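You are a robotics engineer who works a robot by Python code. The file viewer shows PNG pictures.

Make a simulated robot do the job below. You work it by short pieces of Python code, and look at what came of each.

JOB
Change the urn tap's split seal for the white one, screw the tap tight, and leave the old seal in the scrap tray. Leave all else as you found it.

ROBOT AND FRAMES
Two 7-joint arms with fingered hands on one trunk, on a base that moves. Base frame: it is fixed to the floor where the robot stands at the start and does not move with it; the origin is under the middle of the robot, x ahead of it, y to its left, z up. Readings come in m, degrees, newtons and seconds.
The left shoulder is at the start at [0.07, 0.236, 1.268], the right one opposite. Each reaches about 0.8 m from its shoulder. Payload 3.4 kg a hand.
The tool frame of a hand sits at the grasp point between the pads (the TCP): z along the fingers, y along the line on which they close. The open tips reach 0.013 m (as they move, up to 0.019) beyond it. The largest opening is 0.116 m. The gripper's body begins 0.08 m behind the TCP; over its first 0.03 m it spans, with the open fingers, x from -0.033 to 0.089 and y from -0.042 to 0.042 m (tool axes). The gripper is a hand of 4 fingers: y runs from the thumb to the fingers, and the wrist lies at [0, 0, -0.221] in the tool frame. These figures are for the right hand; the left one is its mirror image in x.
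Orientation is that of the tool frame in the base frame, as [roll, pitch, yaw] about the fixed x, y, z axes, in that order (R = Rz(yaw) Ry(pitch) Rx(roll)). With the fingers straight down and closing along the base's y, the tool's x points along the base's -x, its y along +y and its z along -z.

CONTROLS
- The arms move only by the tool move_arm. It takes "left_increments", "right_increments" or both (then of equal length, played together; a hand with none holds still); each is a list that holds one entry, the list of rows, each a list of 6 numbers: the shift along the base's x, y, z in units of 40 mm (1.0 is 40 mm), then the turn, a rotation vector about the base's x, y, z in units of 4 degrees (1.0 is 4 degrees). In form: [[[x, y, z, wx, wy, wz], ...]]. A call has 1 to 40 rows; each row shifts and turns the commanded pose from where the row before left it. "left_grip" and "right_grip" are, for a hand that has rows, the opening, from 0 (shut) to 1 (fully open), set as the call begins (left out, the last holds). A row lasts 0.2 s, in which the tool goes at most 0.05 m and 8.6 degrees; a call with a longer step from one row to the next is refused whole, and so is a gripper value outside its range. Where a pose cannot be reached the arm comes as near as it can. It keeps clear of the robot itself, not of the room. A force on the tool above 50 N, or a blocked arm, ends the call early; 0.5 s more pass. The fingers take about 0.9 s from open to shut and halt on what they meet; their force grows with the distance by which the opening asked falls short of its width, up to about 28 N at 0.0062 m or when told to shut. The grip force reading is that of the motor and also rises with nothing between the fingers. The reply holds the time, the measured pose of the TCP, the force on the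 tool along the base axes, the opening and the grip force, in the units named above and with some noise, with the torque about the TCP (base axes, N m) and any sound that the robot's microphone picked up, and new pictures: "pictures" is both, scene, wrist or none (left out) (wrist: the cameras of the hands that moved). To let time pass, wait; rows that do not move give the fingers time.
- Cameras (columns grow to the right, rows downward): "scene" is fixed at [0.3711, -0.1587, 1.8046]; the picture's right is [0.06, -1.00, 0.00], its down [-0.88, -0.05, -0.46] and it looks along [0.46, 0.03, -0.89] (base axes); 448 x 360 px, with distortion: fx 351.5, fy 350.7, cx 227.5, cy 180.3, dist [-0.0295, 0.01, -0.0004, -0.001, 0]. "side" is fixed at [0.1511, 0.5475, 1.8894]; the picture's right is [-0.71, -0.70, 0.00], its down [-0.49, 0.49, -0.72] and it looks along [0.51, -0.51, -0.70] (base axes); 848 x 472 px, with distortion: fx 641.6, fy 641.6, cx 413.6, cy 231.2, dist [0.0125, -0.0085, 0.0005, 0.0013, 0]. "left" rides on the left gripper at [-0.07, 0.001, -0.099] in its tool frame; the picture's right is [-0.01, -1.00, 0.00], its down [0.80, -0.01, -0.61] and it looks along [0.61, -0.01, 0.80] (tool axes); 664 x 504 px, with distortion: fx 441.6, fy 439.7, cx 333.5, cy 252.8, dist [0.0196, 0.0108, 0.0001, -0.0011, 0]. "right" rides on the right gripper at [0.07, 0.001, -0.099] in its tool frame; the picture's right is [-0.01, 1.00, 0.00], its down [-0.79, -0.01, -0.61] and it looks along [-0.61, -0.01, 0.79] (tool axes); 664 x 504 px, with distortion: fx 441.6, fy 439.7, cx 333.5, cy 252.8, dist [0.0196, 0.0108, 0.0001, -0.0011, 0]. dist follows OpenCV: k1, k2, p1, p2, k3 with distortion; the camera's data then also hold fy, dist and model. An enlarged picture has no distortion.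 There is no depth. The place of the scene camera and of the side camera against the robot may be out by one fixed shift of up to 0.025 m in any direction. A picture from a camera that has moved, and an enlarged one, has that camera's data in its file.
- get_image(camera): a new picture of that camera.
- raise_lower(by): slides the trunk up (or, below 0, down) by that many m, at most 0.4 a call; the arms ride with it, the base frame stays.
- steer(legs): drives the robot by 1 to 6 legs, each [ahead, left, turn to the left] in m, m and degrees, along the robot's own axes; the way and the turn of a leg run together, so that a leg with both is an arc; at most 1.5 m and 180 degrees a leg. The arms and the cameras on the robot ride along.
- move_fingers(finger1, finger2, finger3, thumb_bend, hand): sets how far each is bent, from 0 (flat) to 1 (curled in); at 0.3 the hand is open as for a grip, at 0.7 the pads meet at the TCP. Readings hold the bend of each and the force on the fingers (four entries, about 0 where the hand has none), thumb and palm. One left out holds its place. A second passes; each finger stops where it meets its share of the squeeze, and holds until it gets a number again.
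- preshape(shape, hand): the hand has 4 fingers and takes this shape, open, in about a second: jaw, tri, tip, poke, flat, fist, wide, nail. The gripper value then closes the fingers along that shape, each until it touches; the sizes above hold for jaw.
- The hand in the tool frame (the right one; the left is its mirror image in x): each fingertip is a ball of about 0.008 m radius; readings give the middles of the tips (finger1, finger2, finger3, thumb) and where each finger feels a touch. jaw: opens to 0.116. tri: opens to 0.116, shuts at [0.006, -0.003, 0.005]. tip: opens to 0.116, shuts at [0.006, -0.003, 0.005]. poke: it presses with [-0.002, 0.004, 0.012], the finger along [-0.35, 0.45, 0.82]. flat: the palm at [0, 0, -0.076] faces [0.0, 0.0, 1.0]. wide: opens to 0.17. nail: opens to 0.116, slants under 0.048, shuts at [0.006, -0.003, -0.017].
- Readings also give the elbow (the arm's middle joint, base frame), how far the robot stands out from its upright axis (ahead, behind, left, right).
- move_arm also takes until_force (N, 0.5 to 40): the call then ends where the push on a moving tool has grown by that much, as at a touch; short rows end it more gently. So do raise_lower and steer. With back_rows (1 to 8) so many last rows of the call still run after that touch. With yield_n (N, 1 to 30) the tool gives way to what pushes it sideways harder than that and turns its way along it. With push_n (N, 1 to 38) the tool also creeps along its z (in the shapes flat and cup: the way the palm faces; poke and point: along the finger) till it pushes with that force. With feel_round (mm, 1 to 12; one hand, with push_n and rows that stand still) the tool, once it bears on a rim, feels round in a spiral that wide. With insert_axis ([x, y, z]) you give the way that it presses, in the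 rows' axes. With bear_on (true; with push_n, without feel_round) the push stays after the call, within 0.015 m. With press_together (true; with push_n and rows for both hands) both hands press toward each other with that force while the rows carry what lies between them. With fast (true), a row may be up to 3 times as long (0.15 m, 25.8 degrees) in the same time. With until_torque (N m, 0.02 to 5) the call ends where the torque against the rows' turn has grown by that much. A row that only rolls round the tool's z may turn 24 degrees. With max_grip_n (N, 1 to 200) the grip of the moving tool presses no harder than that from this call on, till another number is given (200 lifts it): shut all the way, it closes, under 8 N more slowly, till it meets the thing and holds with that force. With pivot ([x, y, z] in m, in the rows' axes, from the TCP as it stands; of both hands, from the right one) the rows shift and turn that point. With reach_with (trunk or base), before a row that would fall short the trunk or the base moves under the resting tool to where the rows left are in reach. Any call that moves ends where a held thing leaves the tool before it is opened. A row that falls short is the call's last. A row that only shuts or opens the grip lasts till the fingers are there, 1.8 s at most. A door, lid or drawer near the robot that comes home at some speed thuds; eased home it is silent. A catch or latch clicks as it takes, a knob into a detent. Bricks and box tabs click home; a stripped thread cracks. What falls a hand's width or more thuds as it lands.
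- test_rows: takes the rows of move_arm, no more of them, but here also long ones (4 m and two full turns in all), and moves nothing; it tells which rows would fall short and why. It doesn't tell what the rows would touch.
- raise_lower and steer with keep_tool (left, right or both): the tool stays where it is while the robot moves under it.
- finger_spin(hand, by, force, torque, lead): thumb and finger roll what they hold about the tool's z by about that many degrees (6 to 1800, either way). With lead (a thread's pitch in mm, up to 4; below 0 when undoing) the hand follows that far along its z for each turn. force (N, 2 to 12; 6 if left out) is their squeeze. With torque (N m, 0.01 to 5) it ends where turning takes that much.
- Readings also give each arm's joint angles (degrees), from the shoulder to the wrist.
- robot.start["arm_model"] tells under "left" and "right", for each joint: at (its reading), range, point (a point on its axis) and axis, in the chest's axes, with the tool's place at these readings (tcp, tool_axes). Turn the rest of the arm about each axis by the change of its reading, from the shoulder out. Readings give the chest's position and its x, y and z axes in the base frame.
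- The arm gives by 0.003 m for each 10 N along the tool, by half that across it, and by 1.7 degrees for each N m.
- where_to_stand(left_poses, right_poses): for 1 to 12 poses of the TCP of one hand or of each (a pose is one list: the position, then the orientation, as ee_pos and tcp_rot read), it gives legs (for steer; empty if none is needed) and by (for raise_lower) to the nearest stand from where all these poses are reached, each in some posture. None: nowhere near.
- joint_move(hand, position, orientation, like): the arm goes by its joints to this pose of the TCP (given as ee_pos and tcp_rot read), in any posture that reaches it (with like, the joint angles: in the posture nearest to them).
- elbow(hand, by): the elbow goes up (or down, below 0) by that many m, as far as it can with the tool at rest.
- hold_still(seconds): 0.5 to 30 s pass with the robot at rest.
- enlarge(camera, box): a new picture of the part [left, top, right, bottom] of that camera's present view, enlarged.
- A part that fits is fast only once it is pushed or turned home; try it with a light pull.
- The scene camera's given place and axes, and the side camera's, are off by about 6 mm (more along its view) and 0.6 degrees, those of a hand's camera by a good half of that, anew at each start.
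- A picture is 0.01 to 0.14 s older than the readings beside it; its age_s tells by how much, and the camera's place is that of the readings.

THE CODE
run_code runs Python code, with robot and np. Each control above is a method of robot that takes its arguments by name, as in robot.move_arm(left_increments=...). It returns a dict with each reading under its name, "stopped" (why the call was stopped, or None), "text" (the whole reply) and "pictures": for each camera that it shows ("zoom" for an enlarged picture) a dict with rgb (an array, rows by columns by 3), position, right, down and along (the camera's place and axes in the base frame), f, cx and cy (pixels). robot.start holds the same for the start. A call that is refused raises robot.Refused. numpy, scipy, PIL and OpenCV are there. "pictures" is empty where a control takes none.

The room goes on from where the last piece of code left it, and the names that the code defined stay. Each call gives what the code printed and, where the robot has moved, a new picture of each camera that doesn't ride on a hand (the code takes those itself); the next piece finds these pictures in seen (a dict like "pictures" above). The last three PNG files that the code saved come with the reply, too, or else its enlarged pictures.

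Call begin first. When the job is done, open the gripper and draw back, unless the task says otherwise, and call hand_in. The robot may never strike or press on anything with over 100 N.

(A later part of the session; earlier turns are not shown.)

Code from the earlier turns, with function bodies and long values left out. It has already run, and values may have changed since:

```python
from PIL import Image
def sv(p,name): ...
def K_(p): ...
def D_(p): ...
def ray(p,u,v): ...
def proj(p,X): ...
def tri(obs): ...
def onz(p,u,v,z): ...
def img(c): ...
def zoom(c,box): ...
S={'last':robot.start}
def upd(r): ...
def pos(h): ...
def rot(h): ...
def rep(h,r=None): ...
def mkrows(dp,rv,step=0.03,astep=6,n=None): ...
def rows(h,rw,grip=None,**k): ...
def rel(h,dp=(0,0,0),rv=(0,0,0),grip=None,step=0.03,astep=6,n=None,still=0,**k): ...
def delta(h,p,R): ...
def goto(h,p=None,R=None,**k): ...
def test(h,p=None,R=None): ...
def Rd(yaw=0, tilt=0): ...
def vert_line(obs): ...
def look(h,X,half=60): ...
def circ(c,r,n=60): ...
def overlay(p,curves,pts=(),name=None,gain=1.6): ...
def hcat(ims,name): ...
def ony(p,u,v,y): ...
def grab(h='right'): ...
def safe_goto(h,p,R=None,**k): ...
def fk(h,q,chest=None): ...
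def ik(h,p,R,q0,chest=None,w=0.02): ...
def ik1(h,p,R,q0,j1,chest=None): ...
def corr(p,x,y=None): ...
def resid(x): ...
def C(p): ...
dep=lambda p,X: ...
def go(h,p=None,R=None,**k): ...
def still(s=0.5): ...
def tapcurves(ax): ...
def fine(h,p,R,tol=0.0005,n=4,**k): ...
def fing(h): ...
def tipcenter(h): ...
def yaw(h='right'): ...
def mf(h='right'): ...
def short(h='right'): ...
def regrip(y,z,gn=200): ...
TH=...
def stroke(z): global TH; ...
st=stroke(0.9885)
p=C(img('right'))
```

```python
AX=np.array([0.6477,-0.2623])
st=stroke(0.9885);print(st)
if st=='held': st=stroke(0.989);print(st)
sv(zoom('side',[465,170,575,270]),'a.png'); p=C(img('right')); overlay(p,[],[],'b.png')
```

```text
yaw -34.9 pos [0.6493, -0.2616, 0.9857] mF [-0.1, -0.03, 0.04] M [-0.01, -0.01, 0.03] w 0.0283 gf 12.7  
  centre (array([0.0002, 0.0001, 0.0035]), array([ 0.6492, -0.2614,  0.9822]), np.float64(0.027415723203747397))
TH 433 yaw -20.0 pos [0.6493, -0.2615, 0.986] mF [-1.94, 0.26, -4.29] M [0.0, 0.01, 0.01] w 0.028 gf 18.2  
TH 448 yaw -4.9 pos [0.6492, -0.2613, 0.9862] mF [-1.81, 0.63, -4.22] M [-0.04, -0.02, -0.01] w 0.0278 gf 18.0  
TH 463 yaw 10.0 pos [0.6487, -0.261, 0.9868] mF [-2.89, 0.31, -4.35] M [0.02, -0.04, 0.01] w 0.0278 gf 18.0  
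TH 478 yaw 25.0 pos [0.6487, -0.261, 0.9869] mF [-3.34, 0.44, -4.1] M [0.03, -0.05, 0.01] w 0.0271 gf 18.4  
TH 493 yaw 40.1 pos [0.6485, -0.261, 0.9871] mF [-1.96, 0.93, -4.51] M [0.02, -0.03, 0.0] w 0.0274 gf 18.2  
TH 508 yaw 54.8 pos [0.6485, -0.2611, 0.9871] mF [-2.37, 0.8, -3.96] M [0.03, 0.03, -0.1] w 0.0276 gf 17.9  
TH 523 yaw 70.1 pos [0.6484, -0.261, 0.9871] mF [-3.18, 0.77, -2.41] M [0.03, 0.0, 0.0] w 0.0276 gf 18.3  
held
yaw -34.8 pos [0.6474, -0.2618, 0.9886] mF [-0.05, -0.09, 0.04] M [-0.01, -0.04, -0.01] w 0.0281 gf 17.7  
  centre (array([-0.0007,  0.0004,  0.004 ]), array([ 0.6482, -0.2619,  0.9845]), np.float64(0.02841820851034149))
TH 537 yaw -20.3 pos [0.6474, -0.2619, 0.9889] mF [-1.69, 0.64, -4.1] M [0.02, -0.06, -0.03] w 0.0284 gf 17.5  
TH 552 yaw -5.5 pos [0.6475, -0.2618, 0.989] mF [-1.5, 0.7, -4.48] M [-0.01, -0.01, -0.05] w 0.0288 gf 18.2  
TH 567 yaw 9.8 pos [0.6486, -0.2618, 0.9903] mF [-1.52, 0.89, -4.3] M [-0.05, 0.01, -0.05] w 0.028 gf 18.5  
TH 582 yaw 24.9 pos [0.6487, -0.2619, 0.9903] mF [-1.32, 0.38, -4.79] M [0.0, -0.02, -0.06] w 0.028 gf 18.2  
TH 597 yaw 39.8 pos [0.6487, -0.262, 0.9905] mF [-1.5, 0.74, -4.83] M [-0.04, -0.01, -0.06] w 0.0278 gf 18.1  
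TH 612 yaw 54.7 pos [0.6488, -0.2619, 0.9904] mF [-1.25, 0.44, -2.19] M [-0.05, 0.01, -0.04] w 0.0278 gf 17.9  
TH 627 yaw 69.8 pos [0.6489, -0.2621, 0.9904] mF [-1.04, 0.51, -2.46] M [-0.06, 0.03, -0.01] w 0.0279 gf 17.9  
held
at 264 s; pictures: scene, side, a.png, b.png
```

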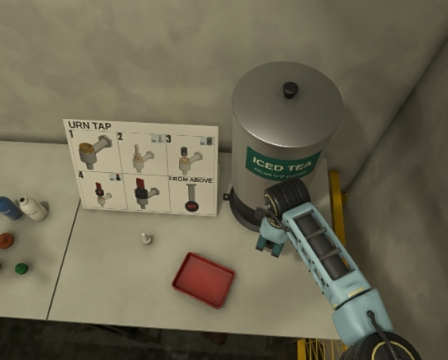

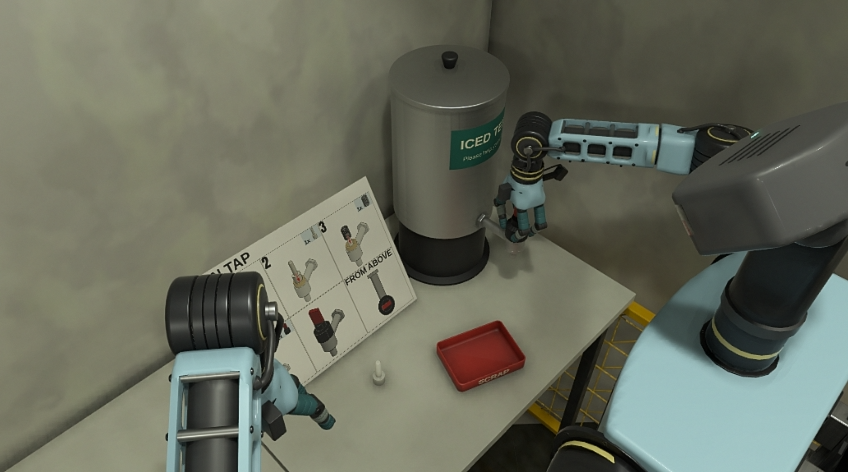

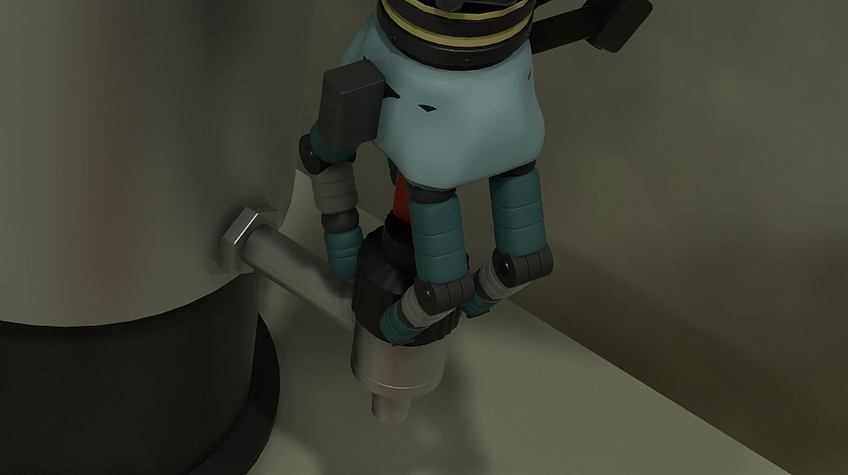

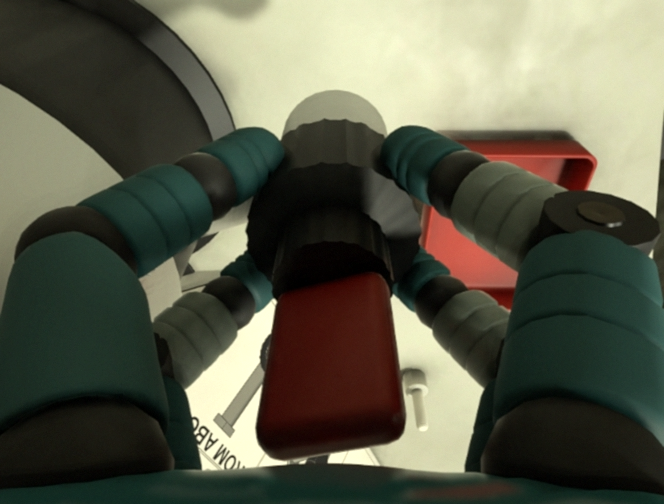

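```python
st=stroke(0.990);print(st)
if st=='held': st=stroke(0.991);print(st)
sv(zoom('side',[465,170,575,270]),'a.png'); p=C(img('right')); overlay(p,[],[],'b.png')
```

```text
yaw -34.9 pos [0.6485, -0.2616, 0.988] mF [0.26, 0.32, 0.05] M [0.02, -0.03, 0.01] w 0.0284 gf 17.8  
  centre (array([0.0001, 0.0006, 0.0039]), array([ 0.6488, -0.2611,  0.9841]), np.float64(0.02793142847444835))
TH 642 yaw -20.2 pos [0.6485, -0.2615, 0.9882] mF [1.83, 1.14, -2.07] M [-0.03, -0.04, -0.05] w 0.0284 gf 18.0  
TH 657 yaw -5.1 pos [0.6485, -0.2613, 0.9884] mF [2.14, 0.97, -1.94] M [0.08, 0.01, -0.02] w 0.0279 gf 18.0  
TH 672 yaw 10.1 pos [0.6484, -0.2614, 0.9884] mF [1.88, 2.87, -4.13] M [0.08, -0.01, 0.0] w 0.0281 gf 18.1  
TH 687 yaw 24.9 pos [0.6484, -0.2613, 0.9885] mF [2.36, 1.48, -1.7] M [-0.08, -0.03, -0.02] w 0.0279 gf 17.8  
TH 702 yaw 40.2 pos [0.6486, -0.2629, 0.99] mF [2.7, 2.55, -2.14] M [0.0, 0.0, -0.01] w 0.0276 gf 18.5  
TH 717 yaw 54.9 pos [0.6485, -0.263, 0.9901] mF [2.45, 2.72, -3.92] M [-0.02, -0.02, -0.03] w 0.0279 gf 17.9  
TH 732 yaw 70.0 pos [0.6484, -0.2629, 0.9903] mF [1.27, 3.14, -3.73] M [-0.05, -0.03, -0.05] w 0.0281 gf 17.6  
held
yaw -34.9 pos [0.6483, -0.2635, 0.9912] mF [0.33, 0.57, 0.07] M [0.0, -0.02, -0.02] w 0.0286 gf 18.2  
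  centre (array([-0.    ,  0.0005,  0.0037]), array([ 0.6486, -0.2631,  0.9875]), np.float64(0.027562170758620406))
TH 748 yaw -19.6 pos [0.6484, -0.2636, 0.9915] mF [0.81, 2.79, -3.33] M [0.04, -0.03, -0.02] w 0.0286 gf 17.9  
TH 762 yaw -5.0 pos [0.6485, -0.2635, 0.9915] mF [2.2, 0.78, -2.81] M [0.02, -0.02, 0.0] w 0.0286 gf 18.6  
TH 777 yaw 10.1 pos [0.6477, -0.2631, 0.9914] mF [0.19, 1.96, -2.03] M [0.0, -0.02, -0.01] w 0.0286 gf 18.1  
TH 792 yaw 25.0 pos [0.6478, -0.263, 0.9915] mF [-0.47, 2.62, -2.75] M [0.03, 0.04, -0.04] w 0.0286 gf 18.1  
TH 807 yaw 40.2 pos [0.6477, -0.2629, 0.9916] mF [2.06, 2.81, -3.84] M [0.02, -0.04, -0.03] w 0.0287 gf 18.5  
TH 822 yaw 55.3 pos [0.6477, -0.2627, 0.9916] mF [2.38, 2.59, -2.19] M [-0.01, -0.03, -0.05] w 0.0286 gf 17.7  
TH 838 yaw 70.3 pos [0.6477, -0.2626, 0.9917] mF [2.76, 2.47, -1.87] M [-0.02, -0.03, -0.02] w 0.0289 gf 17.8  
held
at 334 s; pictures: scene, side, a.png, b.png
```

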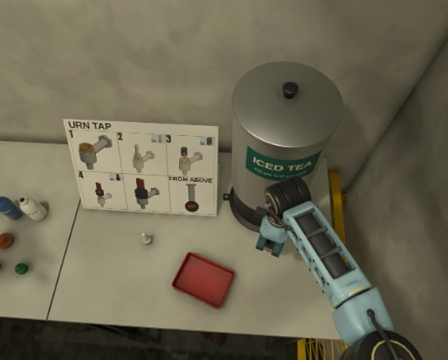

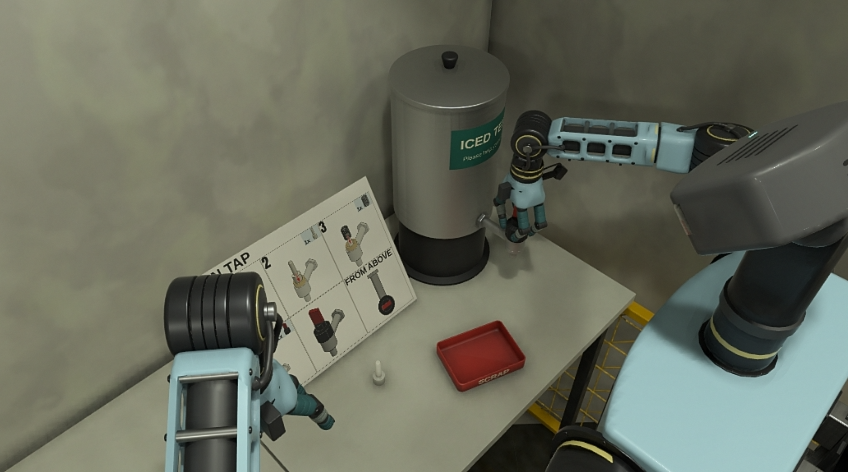

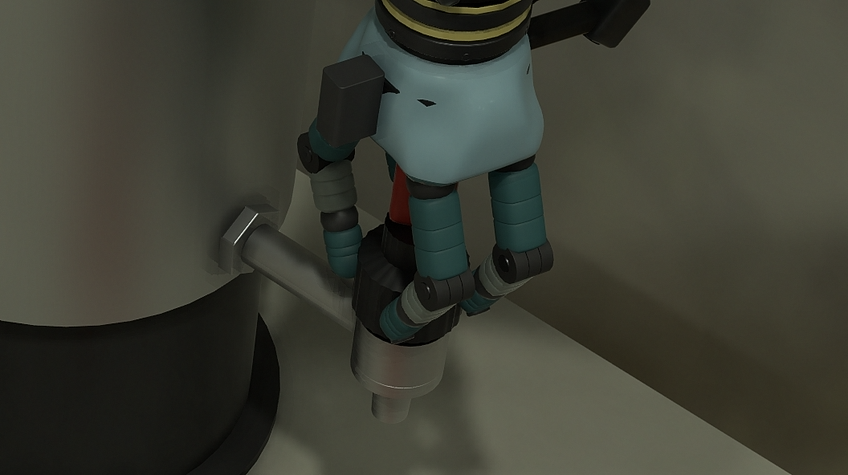

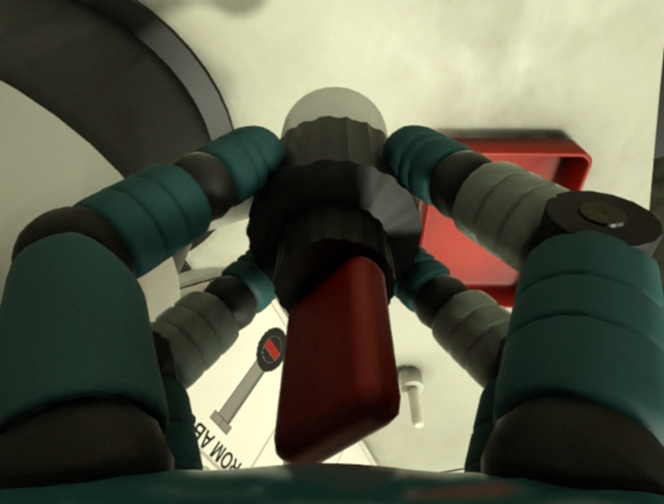

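```python
rel('right',grip=0.5,n=1,still=1)
go('right',[*AX,0.991],Rd(-35),astep=8); still()
zA=zoom('side',[465,190,565,270]); sv(zA,'a.png'); p=C(img('right')); overlay(p,tapcurves(AX),[],'b.png')
print(proj(zA,[*AX,0.97])-proj(zA,[*AX,0.98]))
```

```text
[-3.4219 20.8484]
at 339 s; pictures: scene, side, a.png, b.png
```

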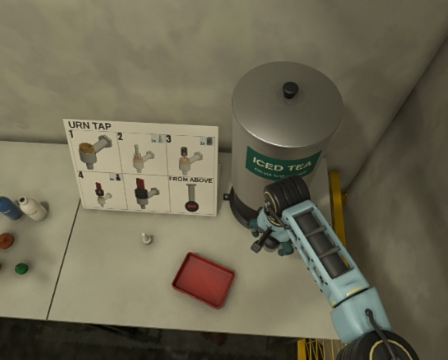

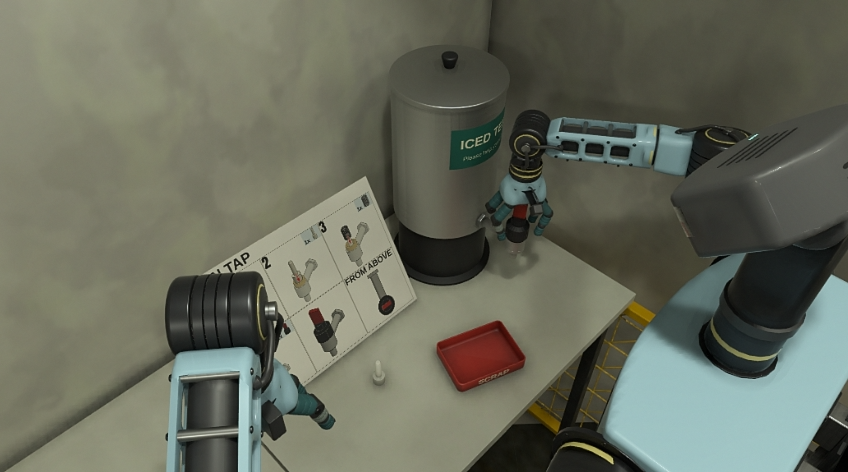

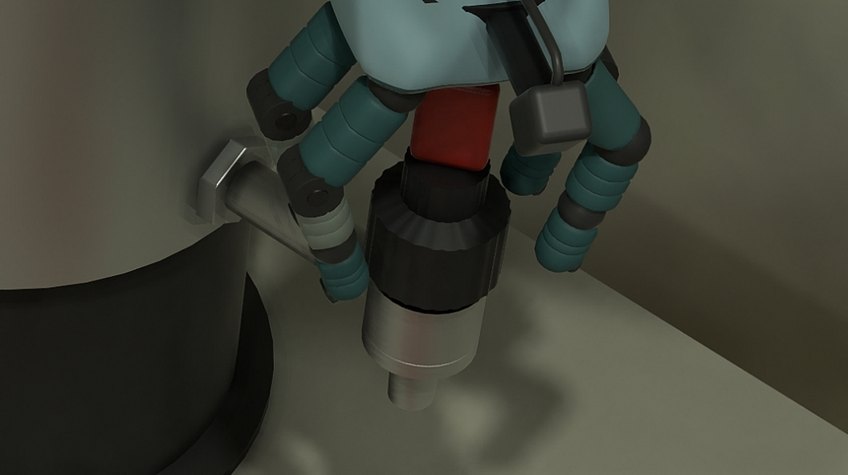

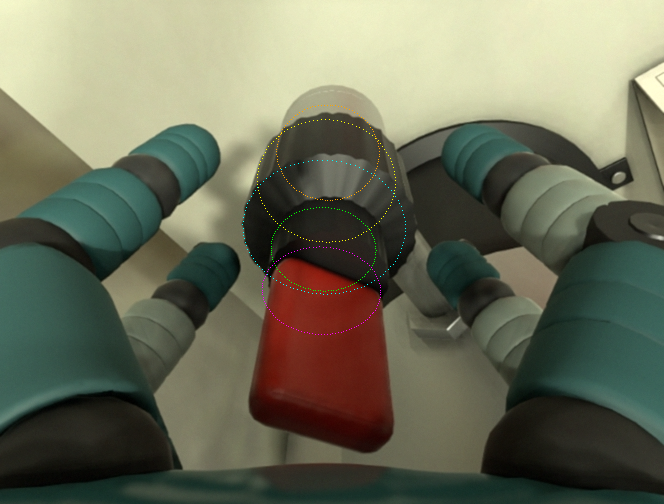

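```python
import datetime
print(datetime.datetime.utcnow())
AX=np.array([0.6480,-0.2620])
st=stroke(0.990);print(st)
if st=='held': st=stroke(0.9905);print(st)
sv(zoom('side',[465,190,565,270]),'a.png'); p=C(img('right')); overlay(p,[],[],'b.png')
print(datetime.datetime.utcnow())
```

```text
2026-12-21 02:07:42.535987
yaw -35.0 pos [0.6479, -0.262, 0.9902] mF [-0.69, -0.14, 0.04] M [0.02, 0.01, 0.01] w 0.0262 gf 12.8  
  centre (array([-0.0001,  0.    ,  0.0039]), array([ 0.648 , -0.262 ,  0.9862]), np.float64(0.027446674037519776))
TH 852 yaw -20.1 pos [0.6477, -0.2623, 0.9905] mF [-1.17, 0.21, -4.24] M [-0.02, 0.03, -0.02] w 0.0259 gf 18.1  
TH 867 yaw -5.3 pos [0.6478, -0.262, 0.9905] mF [-1.06, -0.84, -2.24] M [-0.06, -0.04, 0.01] w 0.0256 gf 18.2  
TH 882 yaw 10.0 pos [0.6478, -0.2621, 0.9905] mF [-1.26, -0.18, -4.2] M [-0.02, 0.0, 0.04] w 0.0261 gf 18.4  
TH 897 yaw 25.0 pos [0.6479, -0.2622, 0.9907] mF [-1.19, 0.35, -4.29] M [-0.03, 0.01, -0.01] w 0.0257 gf 18.4  
TH 912 yaw 40.1 pos [0.6479, -0.2622, 0.9907] mF [-1.1, 0.14, -2.43] M [-0.02, -0.03, -0.01] w 0.0256 gf 17.8  
TH 927 yaw 54.9 pos [0.6475, -0.2614, 0.9904] mF [-1.02, 0.45, -4.61] M [-0.04, -0.02, 0.01] w 0.0257 gf 17.8  
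TH 942 yaw 70.0 pos [0.6475, -0.2613, 0.9904] mF [-0.77, -1.64, -2.01] M [-0.01, -0.05, 0.04] w 0.0257 gf 18.0  
held
yaw -35.4 pos [0.6477, -0.2621, 0.99] mF [-0.65, -0.29, -0.13] M [-0.05, -0.08, -0.02] w 0.0259 gf 18.7  
  centre (array([-0.0008, -0.0001,  0.0044]), array([ 0.6483, -0.2627,  0.9856]), np.float64(0.028047907415210117))
TH 958 yaw -20.1 pos [0.6476, -0.2622, 0.9903] mF [-2.91, 0.79, -3.73] M [-0.04, 0.02, -0.06] w 0.0259 gf 17.9  
TH 972 yaw -5.3 pos [0.6476, -0.2624, 0.9902] mF [-1.96, 0.17, -2.42] M [-0.02, 0.06, 0.0] w 0.0259 gf 18.8  
TH 987 yaw 9.7 pos [0.6476, -0.2626, 0.9903] mF [-3.54, 0.53, -3.51] M [-0.06, 0.04, -0.03] w 0.0258 gf 17.9  
TH 1003 yaw 24.8 pos [0.6466, -0.2626, 0.9905] mF [-4.06, -1.72, -3.77] M [-0.07, -0.01, -0.05] w 0.0261 gf 17.8  
TH 1018 yaw 39.8 pos [0.6467, -0.2628, 0.9906] mF [-1.72, -1.75, -4.01] M [-0.04, -0.01, -0.03] w 0.0261 gf 17.7  
TH 1032 yaw 54.7 pos [0.6468, -0.2629, 0.9906] mF [-1.25, -1.96, -2.11] M [-0.04, -0.02, -0.03] w 0.0261 gf 17.4  
TH 1048 yaw 69.9 pos [0.647, -0.263, 0.9907] mF [-0.76, -1.93, -4.49] M [-0.02, -0.04, -0.04] w 0.026 gf 17.9  
held
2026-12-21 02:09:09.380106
at 407 s; pictures: scene, side, a.png, b.png
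```

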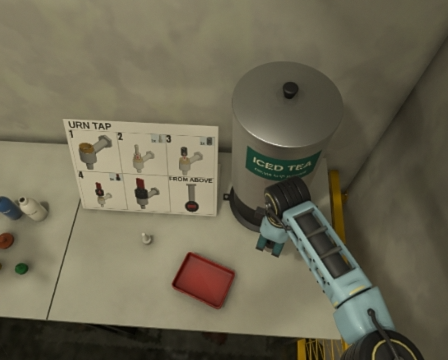

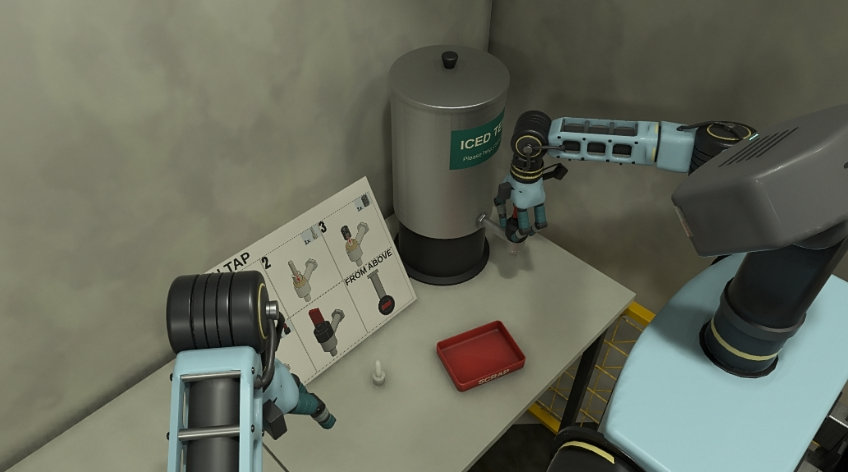

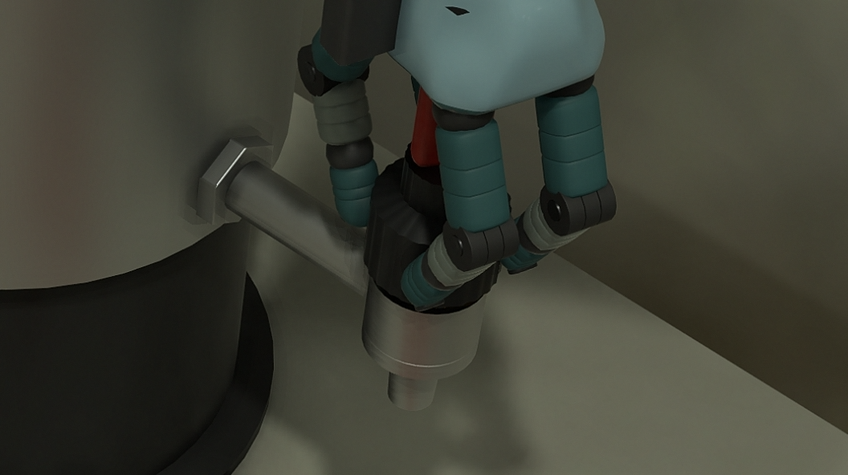

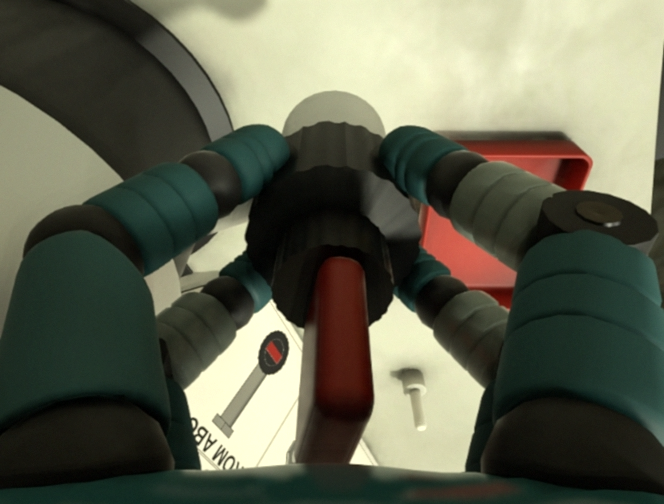

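```python
def null_side(h='right',tol=1.0,n=4):
    for i in range(n):
        f=mf(h)
        if np.linalg.norm(f[:2])<tol: break
        rel(h,dp=[f[0]*0.00013,f[1]*0.00013,0],n=1,still=4)
rel('right',n=1,still=4,max_grip_n=24); short(); null_side(); short()
z0=pos('right')[2]
for i in range(9):
    r=rel('right',dp=[0,0,0.001],n=1,still=3); short()
    if mf()[2]<-13: break
sv(zoom('side',[465,190,565,270]),'a.png'); p=C(img('right')); overlay(p,[],[],'b.png')
```

```text
yaw 69.8 pos [0.6469, -0.263, 0.9905] mF [-1.68, -2.27, 0.04] M [-0.02, -0.04, -0.04] w 0.0261 gf 24.6  
yaw 70.0 pos [0.647, -0.2631, 0.9904] mF [-0.82, -0.15, -0.02] M [-0.05, -0.05, -0.05] w 0.0258 gf 23.8  
yaw 69.8 pos [0.647, -0.2631, 0.9905] mF [-1.08, -1.57, 0.1] M [-0.07, -0.02, -0.03] w 0.0258 gf 24.2  
yaw 69.8 pos [0.647, -0.2631, 0.9906] mF [-1.42, -1.68, -2.35] M [-0.04, -0.05, -0.05] w 0.0261 gf 24.8  
yaw 69.8 pos [0.647, -0.2631, 0.9906] mF [-1.65, -1.81, -2.94] M [-0.03, -0.06, -0.02] w 0.0261 gf 23.7  
yaw 69.8 pos [0.647, -0.2631, 0.9907] mF [-1.87, -1.04, -5.54] M [-0.05, -0.02, 0.01] w 0.0261 gf 24.1  
yaw 69.9 pos [0.647, -0.2631, 0.9908] mF [-2.6, -0.67, -8.23] M [-0.06, -0.04, -0.01] w 0.0261 gf 23.7  
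yaw 69.9 pos [0.6473, -0.2639, 0.9907] mF [-2.37, -0.22, -11.07] M [-0.04, -0.02, -0.03] w 0.0261 gf 24.2  
yaw 69.9 pos [0.6473, -0.264, 0.9908] mF [-2.8, 0.12, -13.25] M [-0.07, 0.01, -0.06] w 0.026 gf 24.4
at 424 s; pictures: scene, side, a.png, b.png
```

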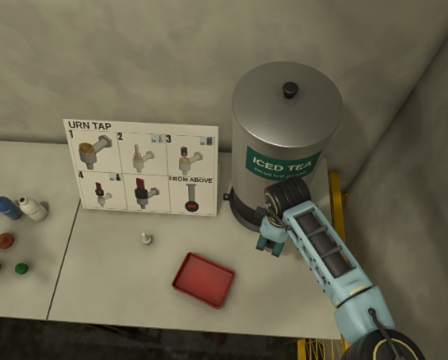

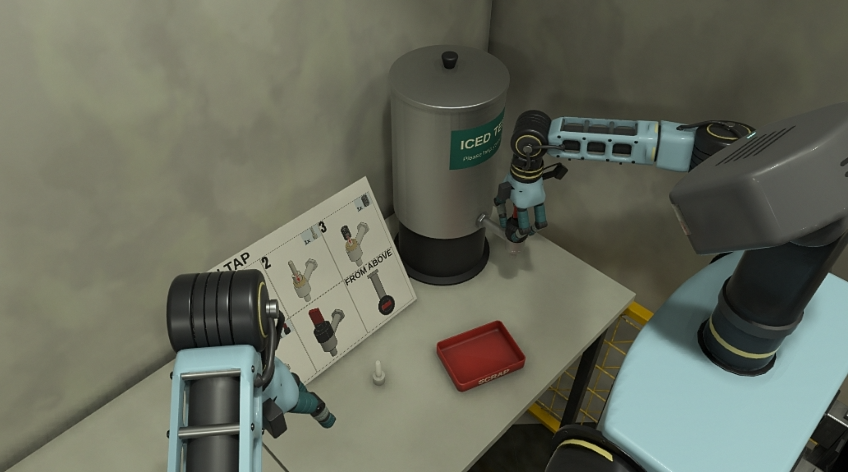

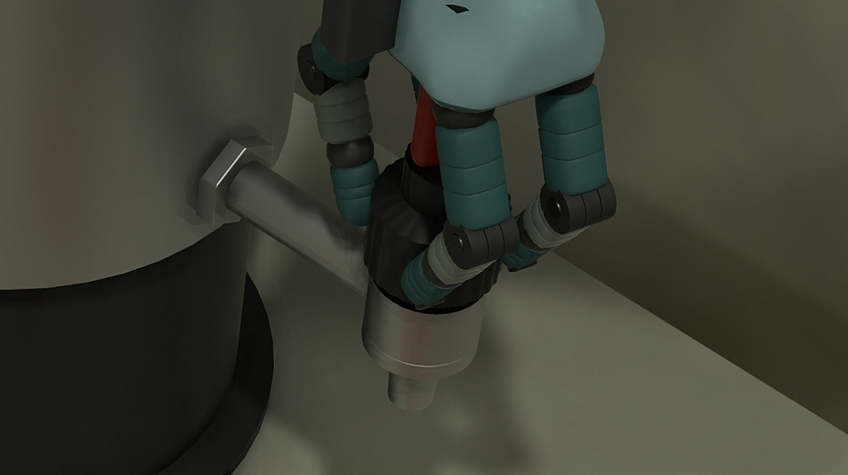

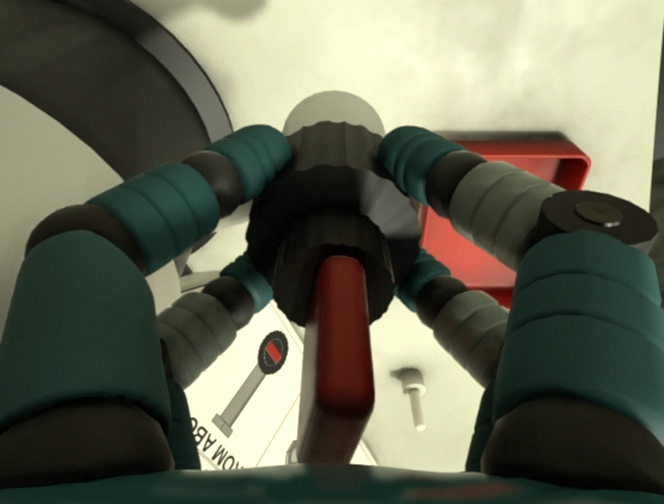

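```python
rel('right',dp=[0,0,-0.006],n=3,still=3); short()
rel('right',grip=0.5,n=1,still=1)
go('right',[*AX,0.991],Rd(-35),astep=8); still()
zB=zoom('side',[465,190,565,270])
def crop(p,box,s=3,gain=3.0):
    a=np.clip(np.asarray(p['rgb']).astype(float)*gain,0,255).astype(np.uint8)
    im=Image.fromarray(a).crop(box);return im.resize((im.width*s,im.height*s),Image.BICUBIC)
hcat([crop(zA,(350,140,530,350)),crop(zB,(350,140,530,350))],'a.png')
for z in(zA,zB): print(np.asarray(z['rgb'])[240:322:2,425:440].mean((1,2)).round(0))
```

```text
yaw 69.9 pos [0.6473, -0.264, 0.9904] mF [-2.41, 1.14, -3.31] M [-0.03, -0.06, -0.04] w 0.0261 gf 24.3  
[42. 42. 42. 43. 38. 25. 24. 24. 24. 24. 24. 24. 24. 24. 24. 24. 24. 24. 24. 24. 24. 24. 24. 24. 24. 23. 23. 23. 24. 24. 24. 24. 24. 24. 25.  6.  0.
 53. 68. 69. 70.]
[43. 43. 42. 35. 23. 23. 24. 23. 24. 23. 24. 24. 24. 24. 24. 24. 24. 24. 24. 24. 24. 24. 24. 24. 24. 24. 24. 24. 24. 23. 23. 24. 24. 25.  6.  2.  0.
 55. 69. 71. 73.]
at 432 s; pictures: scene, side, a.png
```

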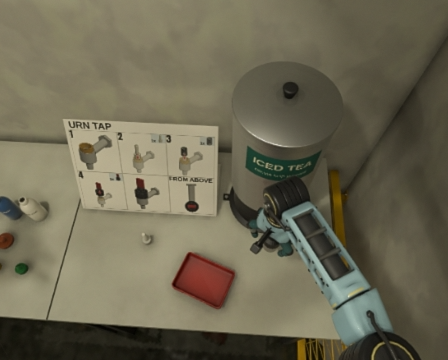

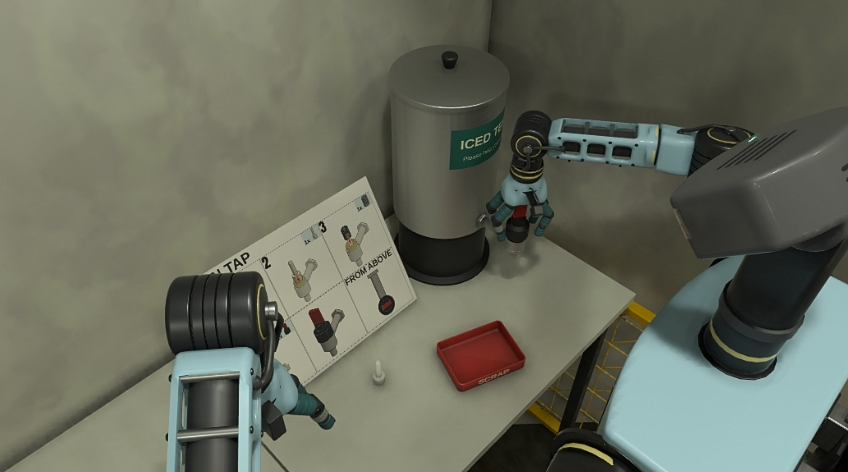

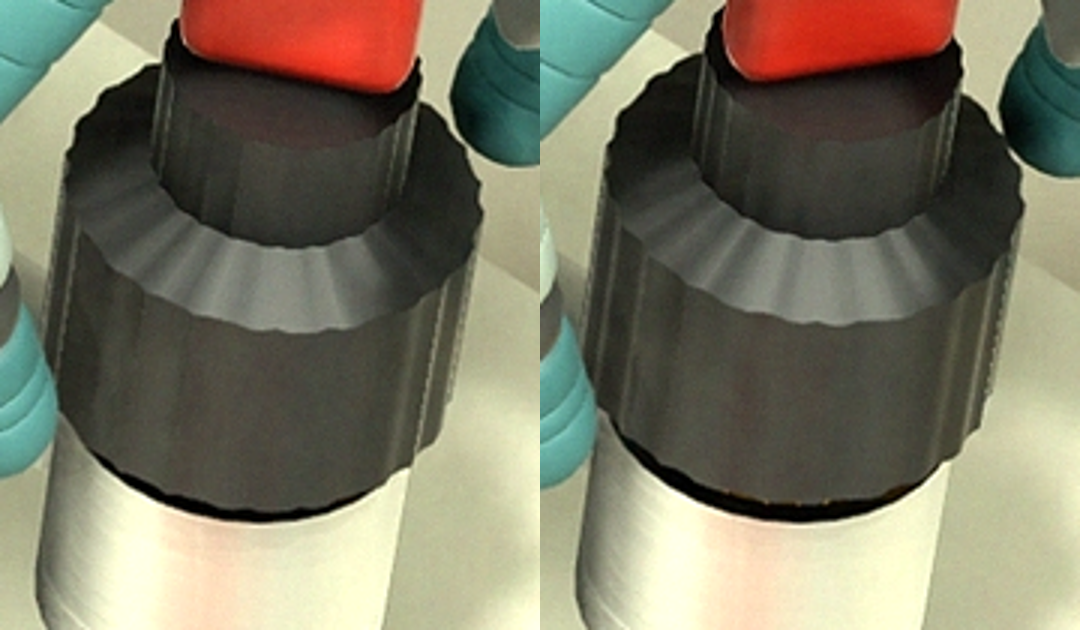

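```python
def stroke(z):
    global TH
    regrip(-35,z,18); y0=yaw(); t0=TH
    for i in range(7):
        r=rel('right',dp=[0,0,0.000085],rv=[0,0,15],astep=4,still=1,until_torque=0.6); TH=t0+yaw()-y0
        if r['stopped']: short(); return 'stop'
        r=rel('right',dp=[0,0,0.0018],n=1,still=3); print('%.0f:%.1f'%(TH,mf()[2]),end=' ')
        if mf()[2]>-1.5:
            r=rel('right',dp=[0,0,0.0012],n=1,still=3); short()
            if mf()[2]>-1.5: return 'free'
            rel('right',dp=[0,0,-0.0018],n=1,still=1)
        else: rel('right',dp=[0,0,-0.0018],n=1,still=1)
    return 'held'
for k in range(4):
    st=stroke(0.9855+TH/360*0.002);print(st)
    if st!='held':break
zC=zoom('side',[465,190,565,270]);sv(zC,'a.png'); p=C(img('right')); overlay(p,[],[],'b.png')
```

```text
yaw -34.9 pos [0.6475, -0.2628, 0.9911] mF [-0.01, -0.21, 0.11] M [0.0, -0.02, 0.03] w 0.0265 gf 17.7  
  centre (array([-0.0004, -0.0004,  0.0044]), array([ 0.6476, -0.2634,  0.9867]), np.float64(0.02764070971533069))
1063:-4.2 1077:-4.1 1093:0.3 yaw 10.1 pos [0.6478, -0.2623, 0.9936] mF [-0.53, -1.79, -0.79] M [0.01, -0.01, -0.03] w 0.0265 gf 17.7  
free
at 448 s; pictures: scene, side, a.png, b.png
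```

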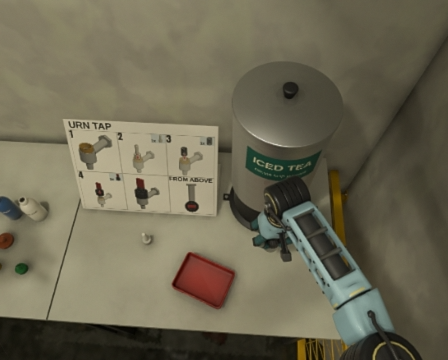

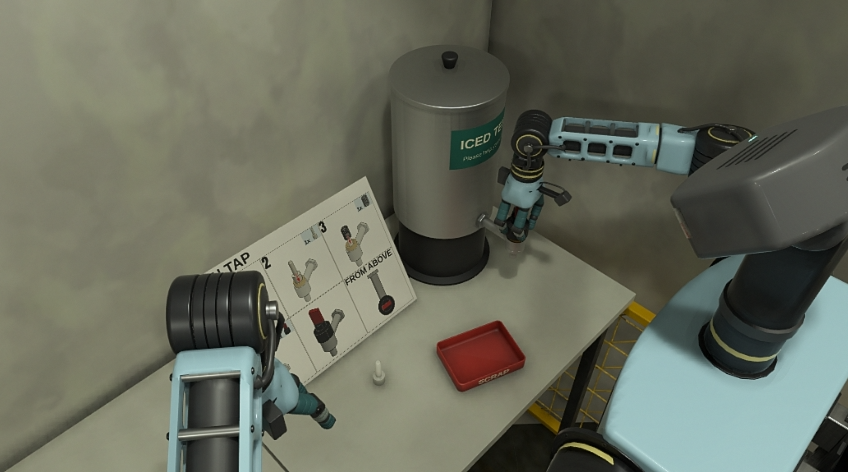

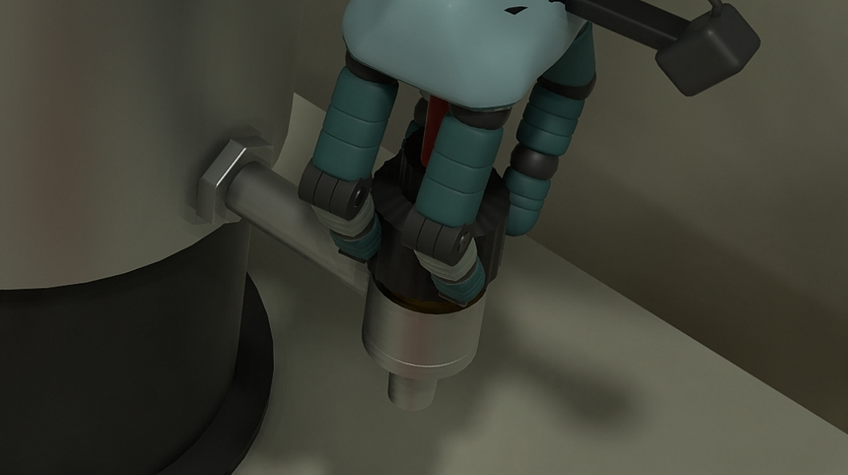

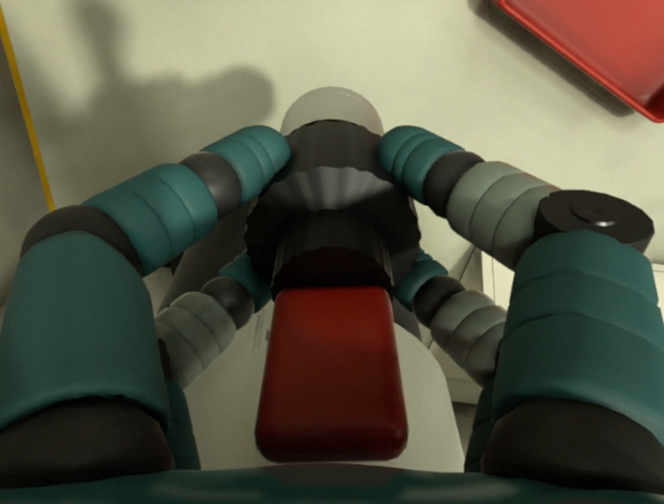

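```python
BON_REF=dict(p=pos('right'),yaw=yaw(),tips=S['last']['right_fingertips'],hand=p,side=zC)
ims=[]
for i in range(8):
    null_side(tol=1.2,n=2)
    r=rel('right',dp=[0,0,0.004],n=2,still=3,until_force=5); short()
    if r['stopped'] or mf()[2]<-4: break
    if i in(2,5,7): ims.append(crop(zoom('side',[465,190,565,270]),(300,60,560,400),2,2.0))
hcat(ims,'a.png'); p=C(img('right')); overlay(p,[],[],'b.png')
```

```text
yaw 10.2 pos [0.6472, -0.2622, 0.999] mF [0.11, -0.17, -0.23] M [-0.02, 0.02, -0.01] w 0.0265 gf 18.4  
yaw 10.2 pos [0.6472, -0.2624, 1.0016] mF [-0.15, 0.16, -0.34] M [-0.02, -0.06, 0.03] w 0.0263 gf 18.0  
yaw 10.2 pos [0.648, -0.2607, 1.0064] mF [0.08, -0.02, -0.42] M [-0.01, -0.02, 0.0] w 0.0265 gf 18.3  
yaw 10.2 pos [0.6474, -0.2616, 1.0097] mF [0.17, -0.12, -0.6] M [0.01, -0.01, 0.03] w 0.0264 gf 17.6  
yaw 10.2 pos [0.647, -0.2617, 1.0151] mF [0.19, 0.01, -0.34] M [-0.03, 0.02, -0.02] w 0.0264 gf 18.3  
yaw 10.2 pos [0.6472, -0.2612, 1.019] mF [-0.25, -0.33, -0.38] M [-0.01, 0.02, 0.04] w 0.0264 gf 17.9  
yaw 10.2 pos [0.6473, -0.2607, 1.0218] mF [-0.02, -0.12, -0.14] M [-0.01, 0.0, 0.0] w 0.026 gf 18.1  
yaw 10.2 pos [0.6465, -0.2615, 1.0271] mF [-0.29, 0.1, -0.25] M [-0.02, -0.01, 0.01] w 0.0264 gf 18.5
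at 463 s; pictures: scene, side, a.png, b.png
```

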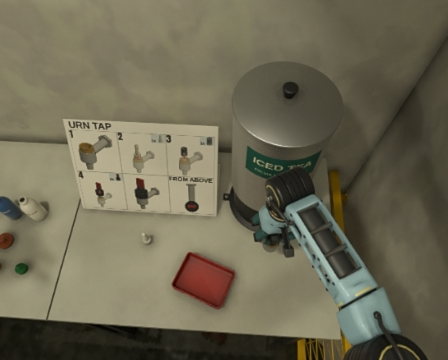

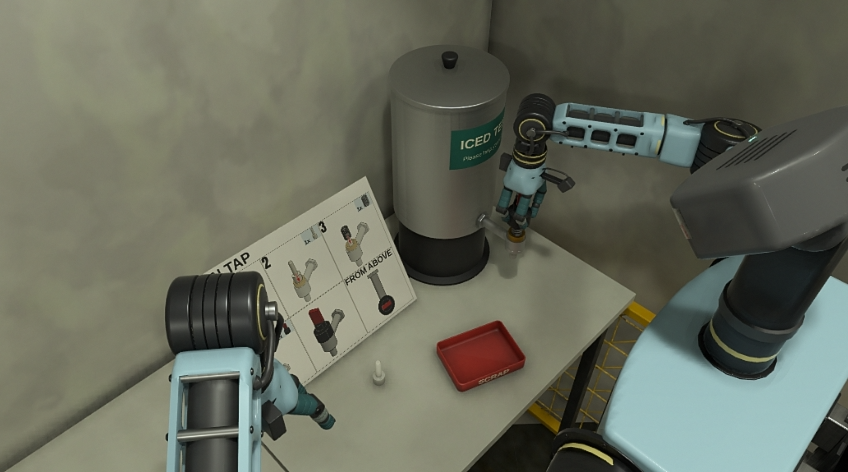

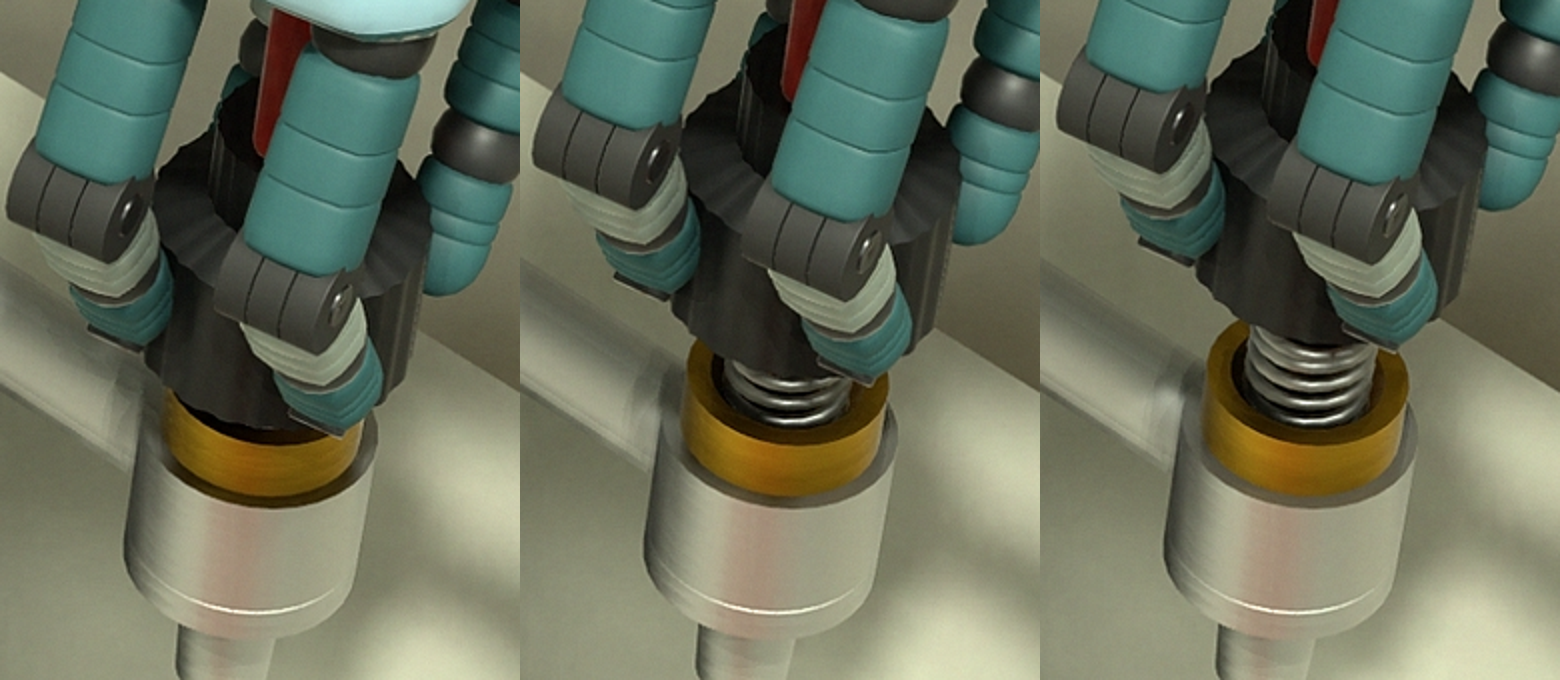

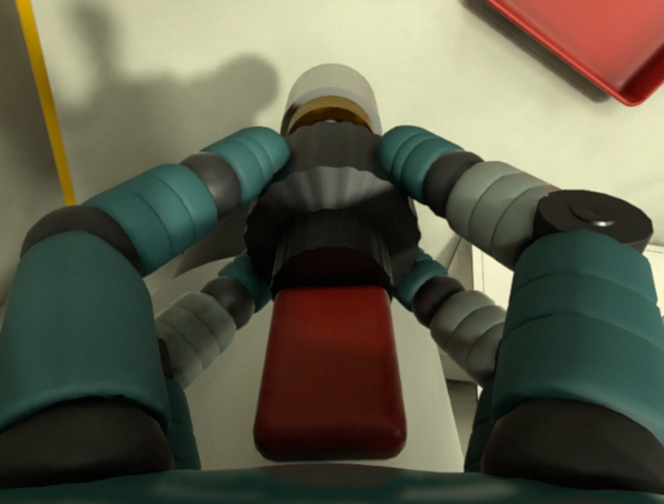

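```python
ims=[];LIFT=[]
for i in range(3):
    r=rel('right',dp=[0,0,0.012],n=4,still=3,until_force=4); short()
    z=zoom('side',[465,180,565,260]);LIFT.append((pos('right'),z,C(img('right'))))
    ims.append(crop(z,(300,60,600,440),2,2.0))
    if r['stopped']: break
hcat(ims,'a.png'); p=C(img('right')); overlay(p,[],[],'b.png')
```

```text
yaw 10.2 pos [0.6474, -0.2619, 1.0396] mF [-0.03, 0.18, -0.44] M [0.01, -0.01, -0.01] w 0.0264 gf 18.4  
yaw 10.2 pos [0.6469, -0.2602, 1.05] mF [0.05, -0.13, -0.37] M [-0.01, 0.0, 0.01] w 0.0264 gf 18.3  
yaw 10.2 pos [0.6476, -0.2618, 1.0623] mF [0.17, 0.12, -0.49] M [0.01, -0.01, -0.02] w 0.0263 gf 17.5
at 469 s; pictures: scene, side, a.png, b.png
```

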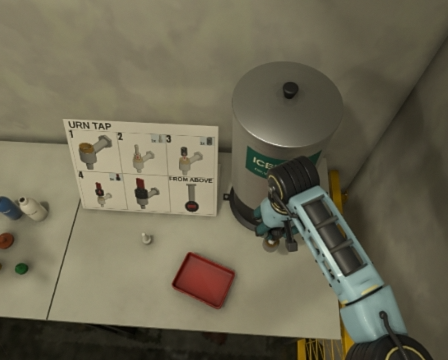

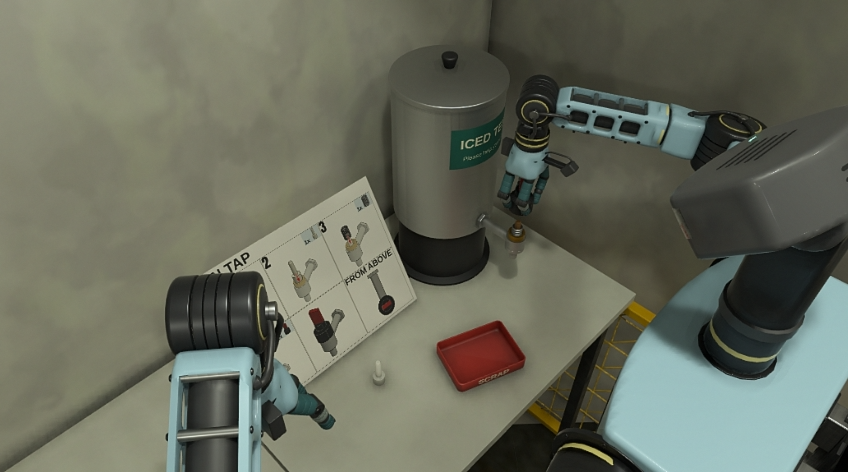

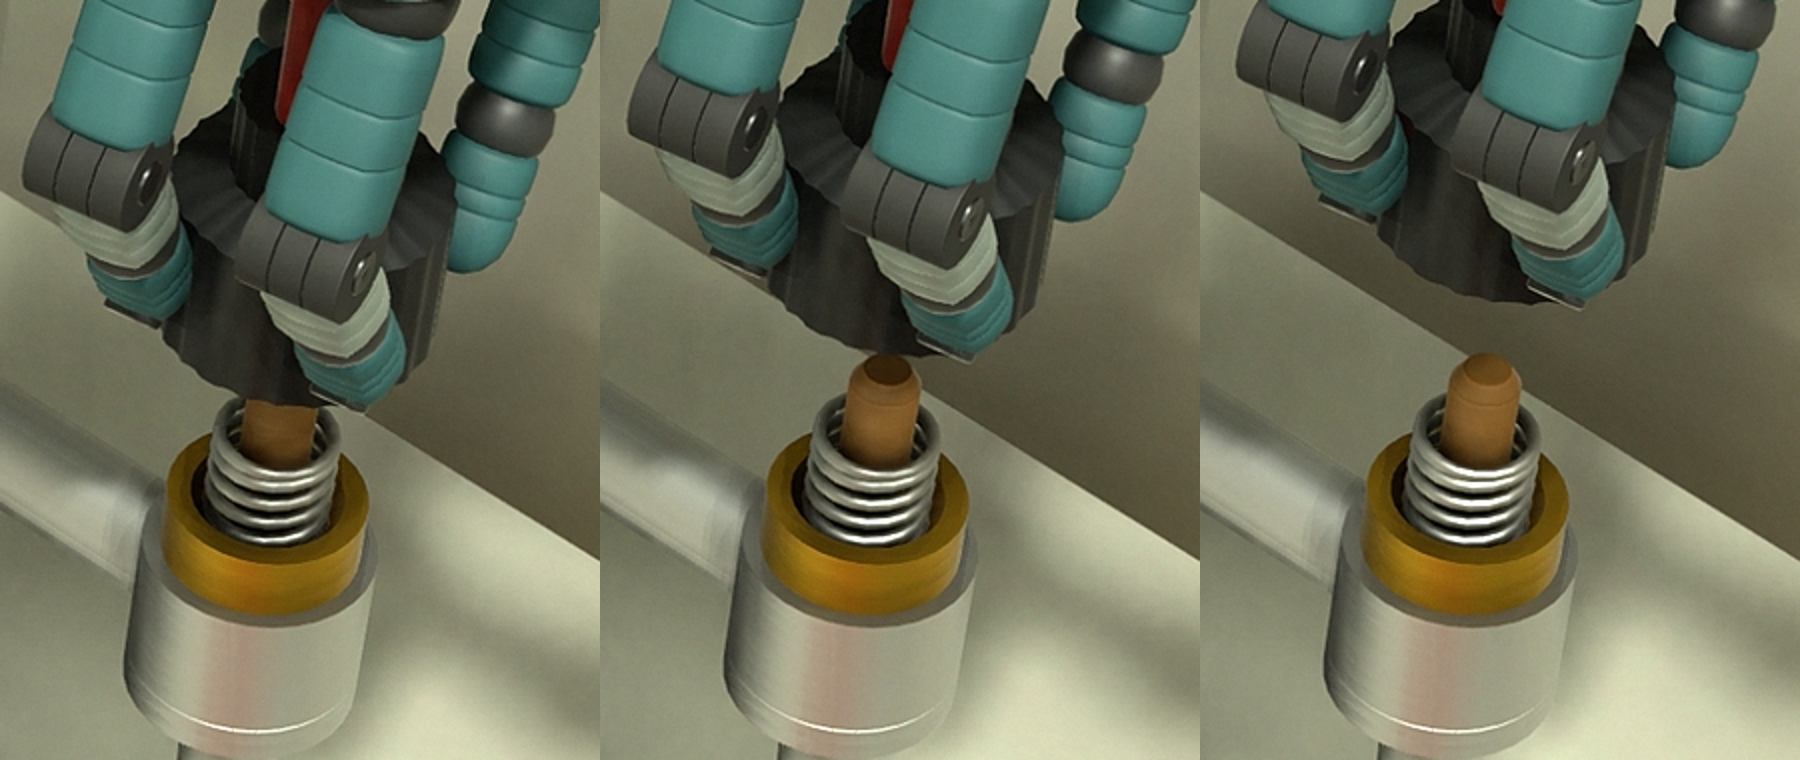

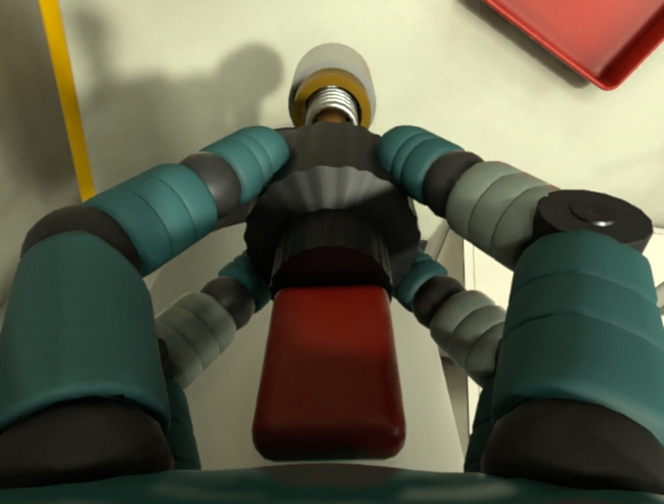

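```python
BP=np.array([0.535,-0.35])
rel('right',dp=[0,0,0.01],n=2)
go('right',[*BP,1.07],Rd(10),step=0.015)
go('right',[*BP,0.83],Rd(10),step=0.02); still(); short(); print(S['last']['right_joint angles'],S['last']['right_elbow'])
fine('right',[*BP,0.83],Rd(10),tol=0.002)
r=rel('right',dp=[0,0,-0.045],step=0.0015,until_force=2.5); still(); short(); print(r['stopped'])
sv(zoom('side',[500,220,680,340]),'a.png'); p=C(img('right')); overlay(p,[],[],'b.png')
```

```text
yaw 9.6 pos [0.5346, -0.3493, 0.8306] mF [-0.23, -0.07, -0.41] M [0.0, 0.02, 0.0] w 0.0263 gf 17.5  
[50.1, 70.0, -86.6, 87.5, -103.6, 55.6, 101.7] [0.2914, -0.4119, 1.2273]
STOPPED stopped in row 23 (right hand): the force on the tool changed by as much as was asked; the commanded pose now lies on the row's line, as far along as the tool got
yaw 10.1 pos [0.5355, -0.3496, 0.7992] mF [0.25, 0.02, -0.09] M [0.01, -0.01, -0.01] w 0.0263 gf 18.3  
stopped in row 23 (right hand): the force on the tool changed by as much as was asked; the commanded pose now lies on the row's line, as far along as the tool got
at 483 s; pictures: scene, side, a.png, b.png
```

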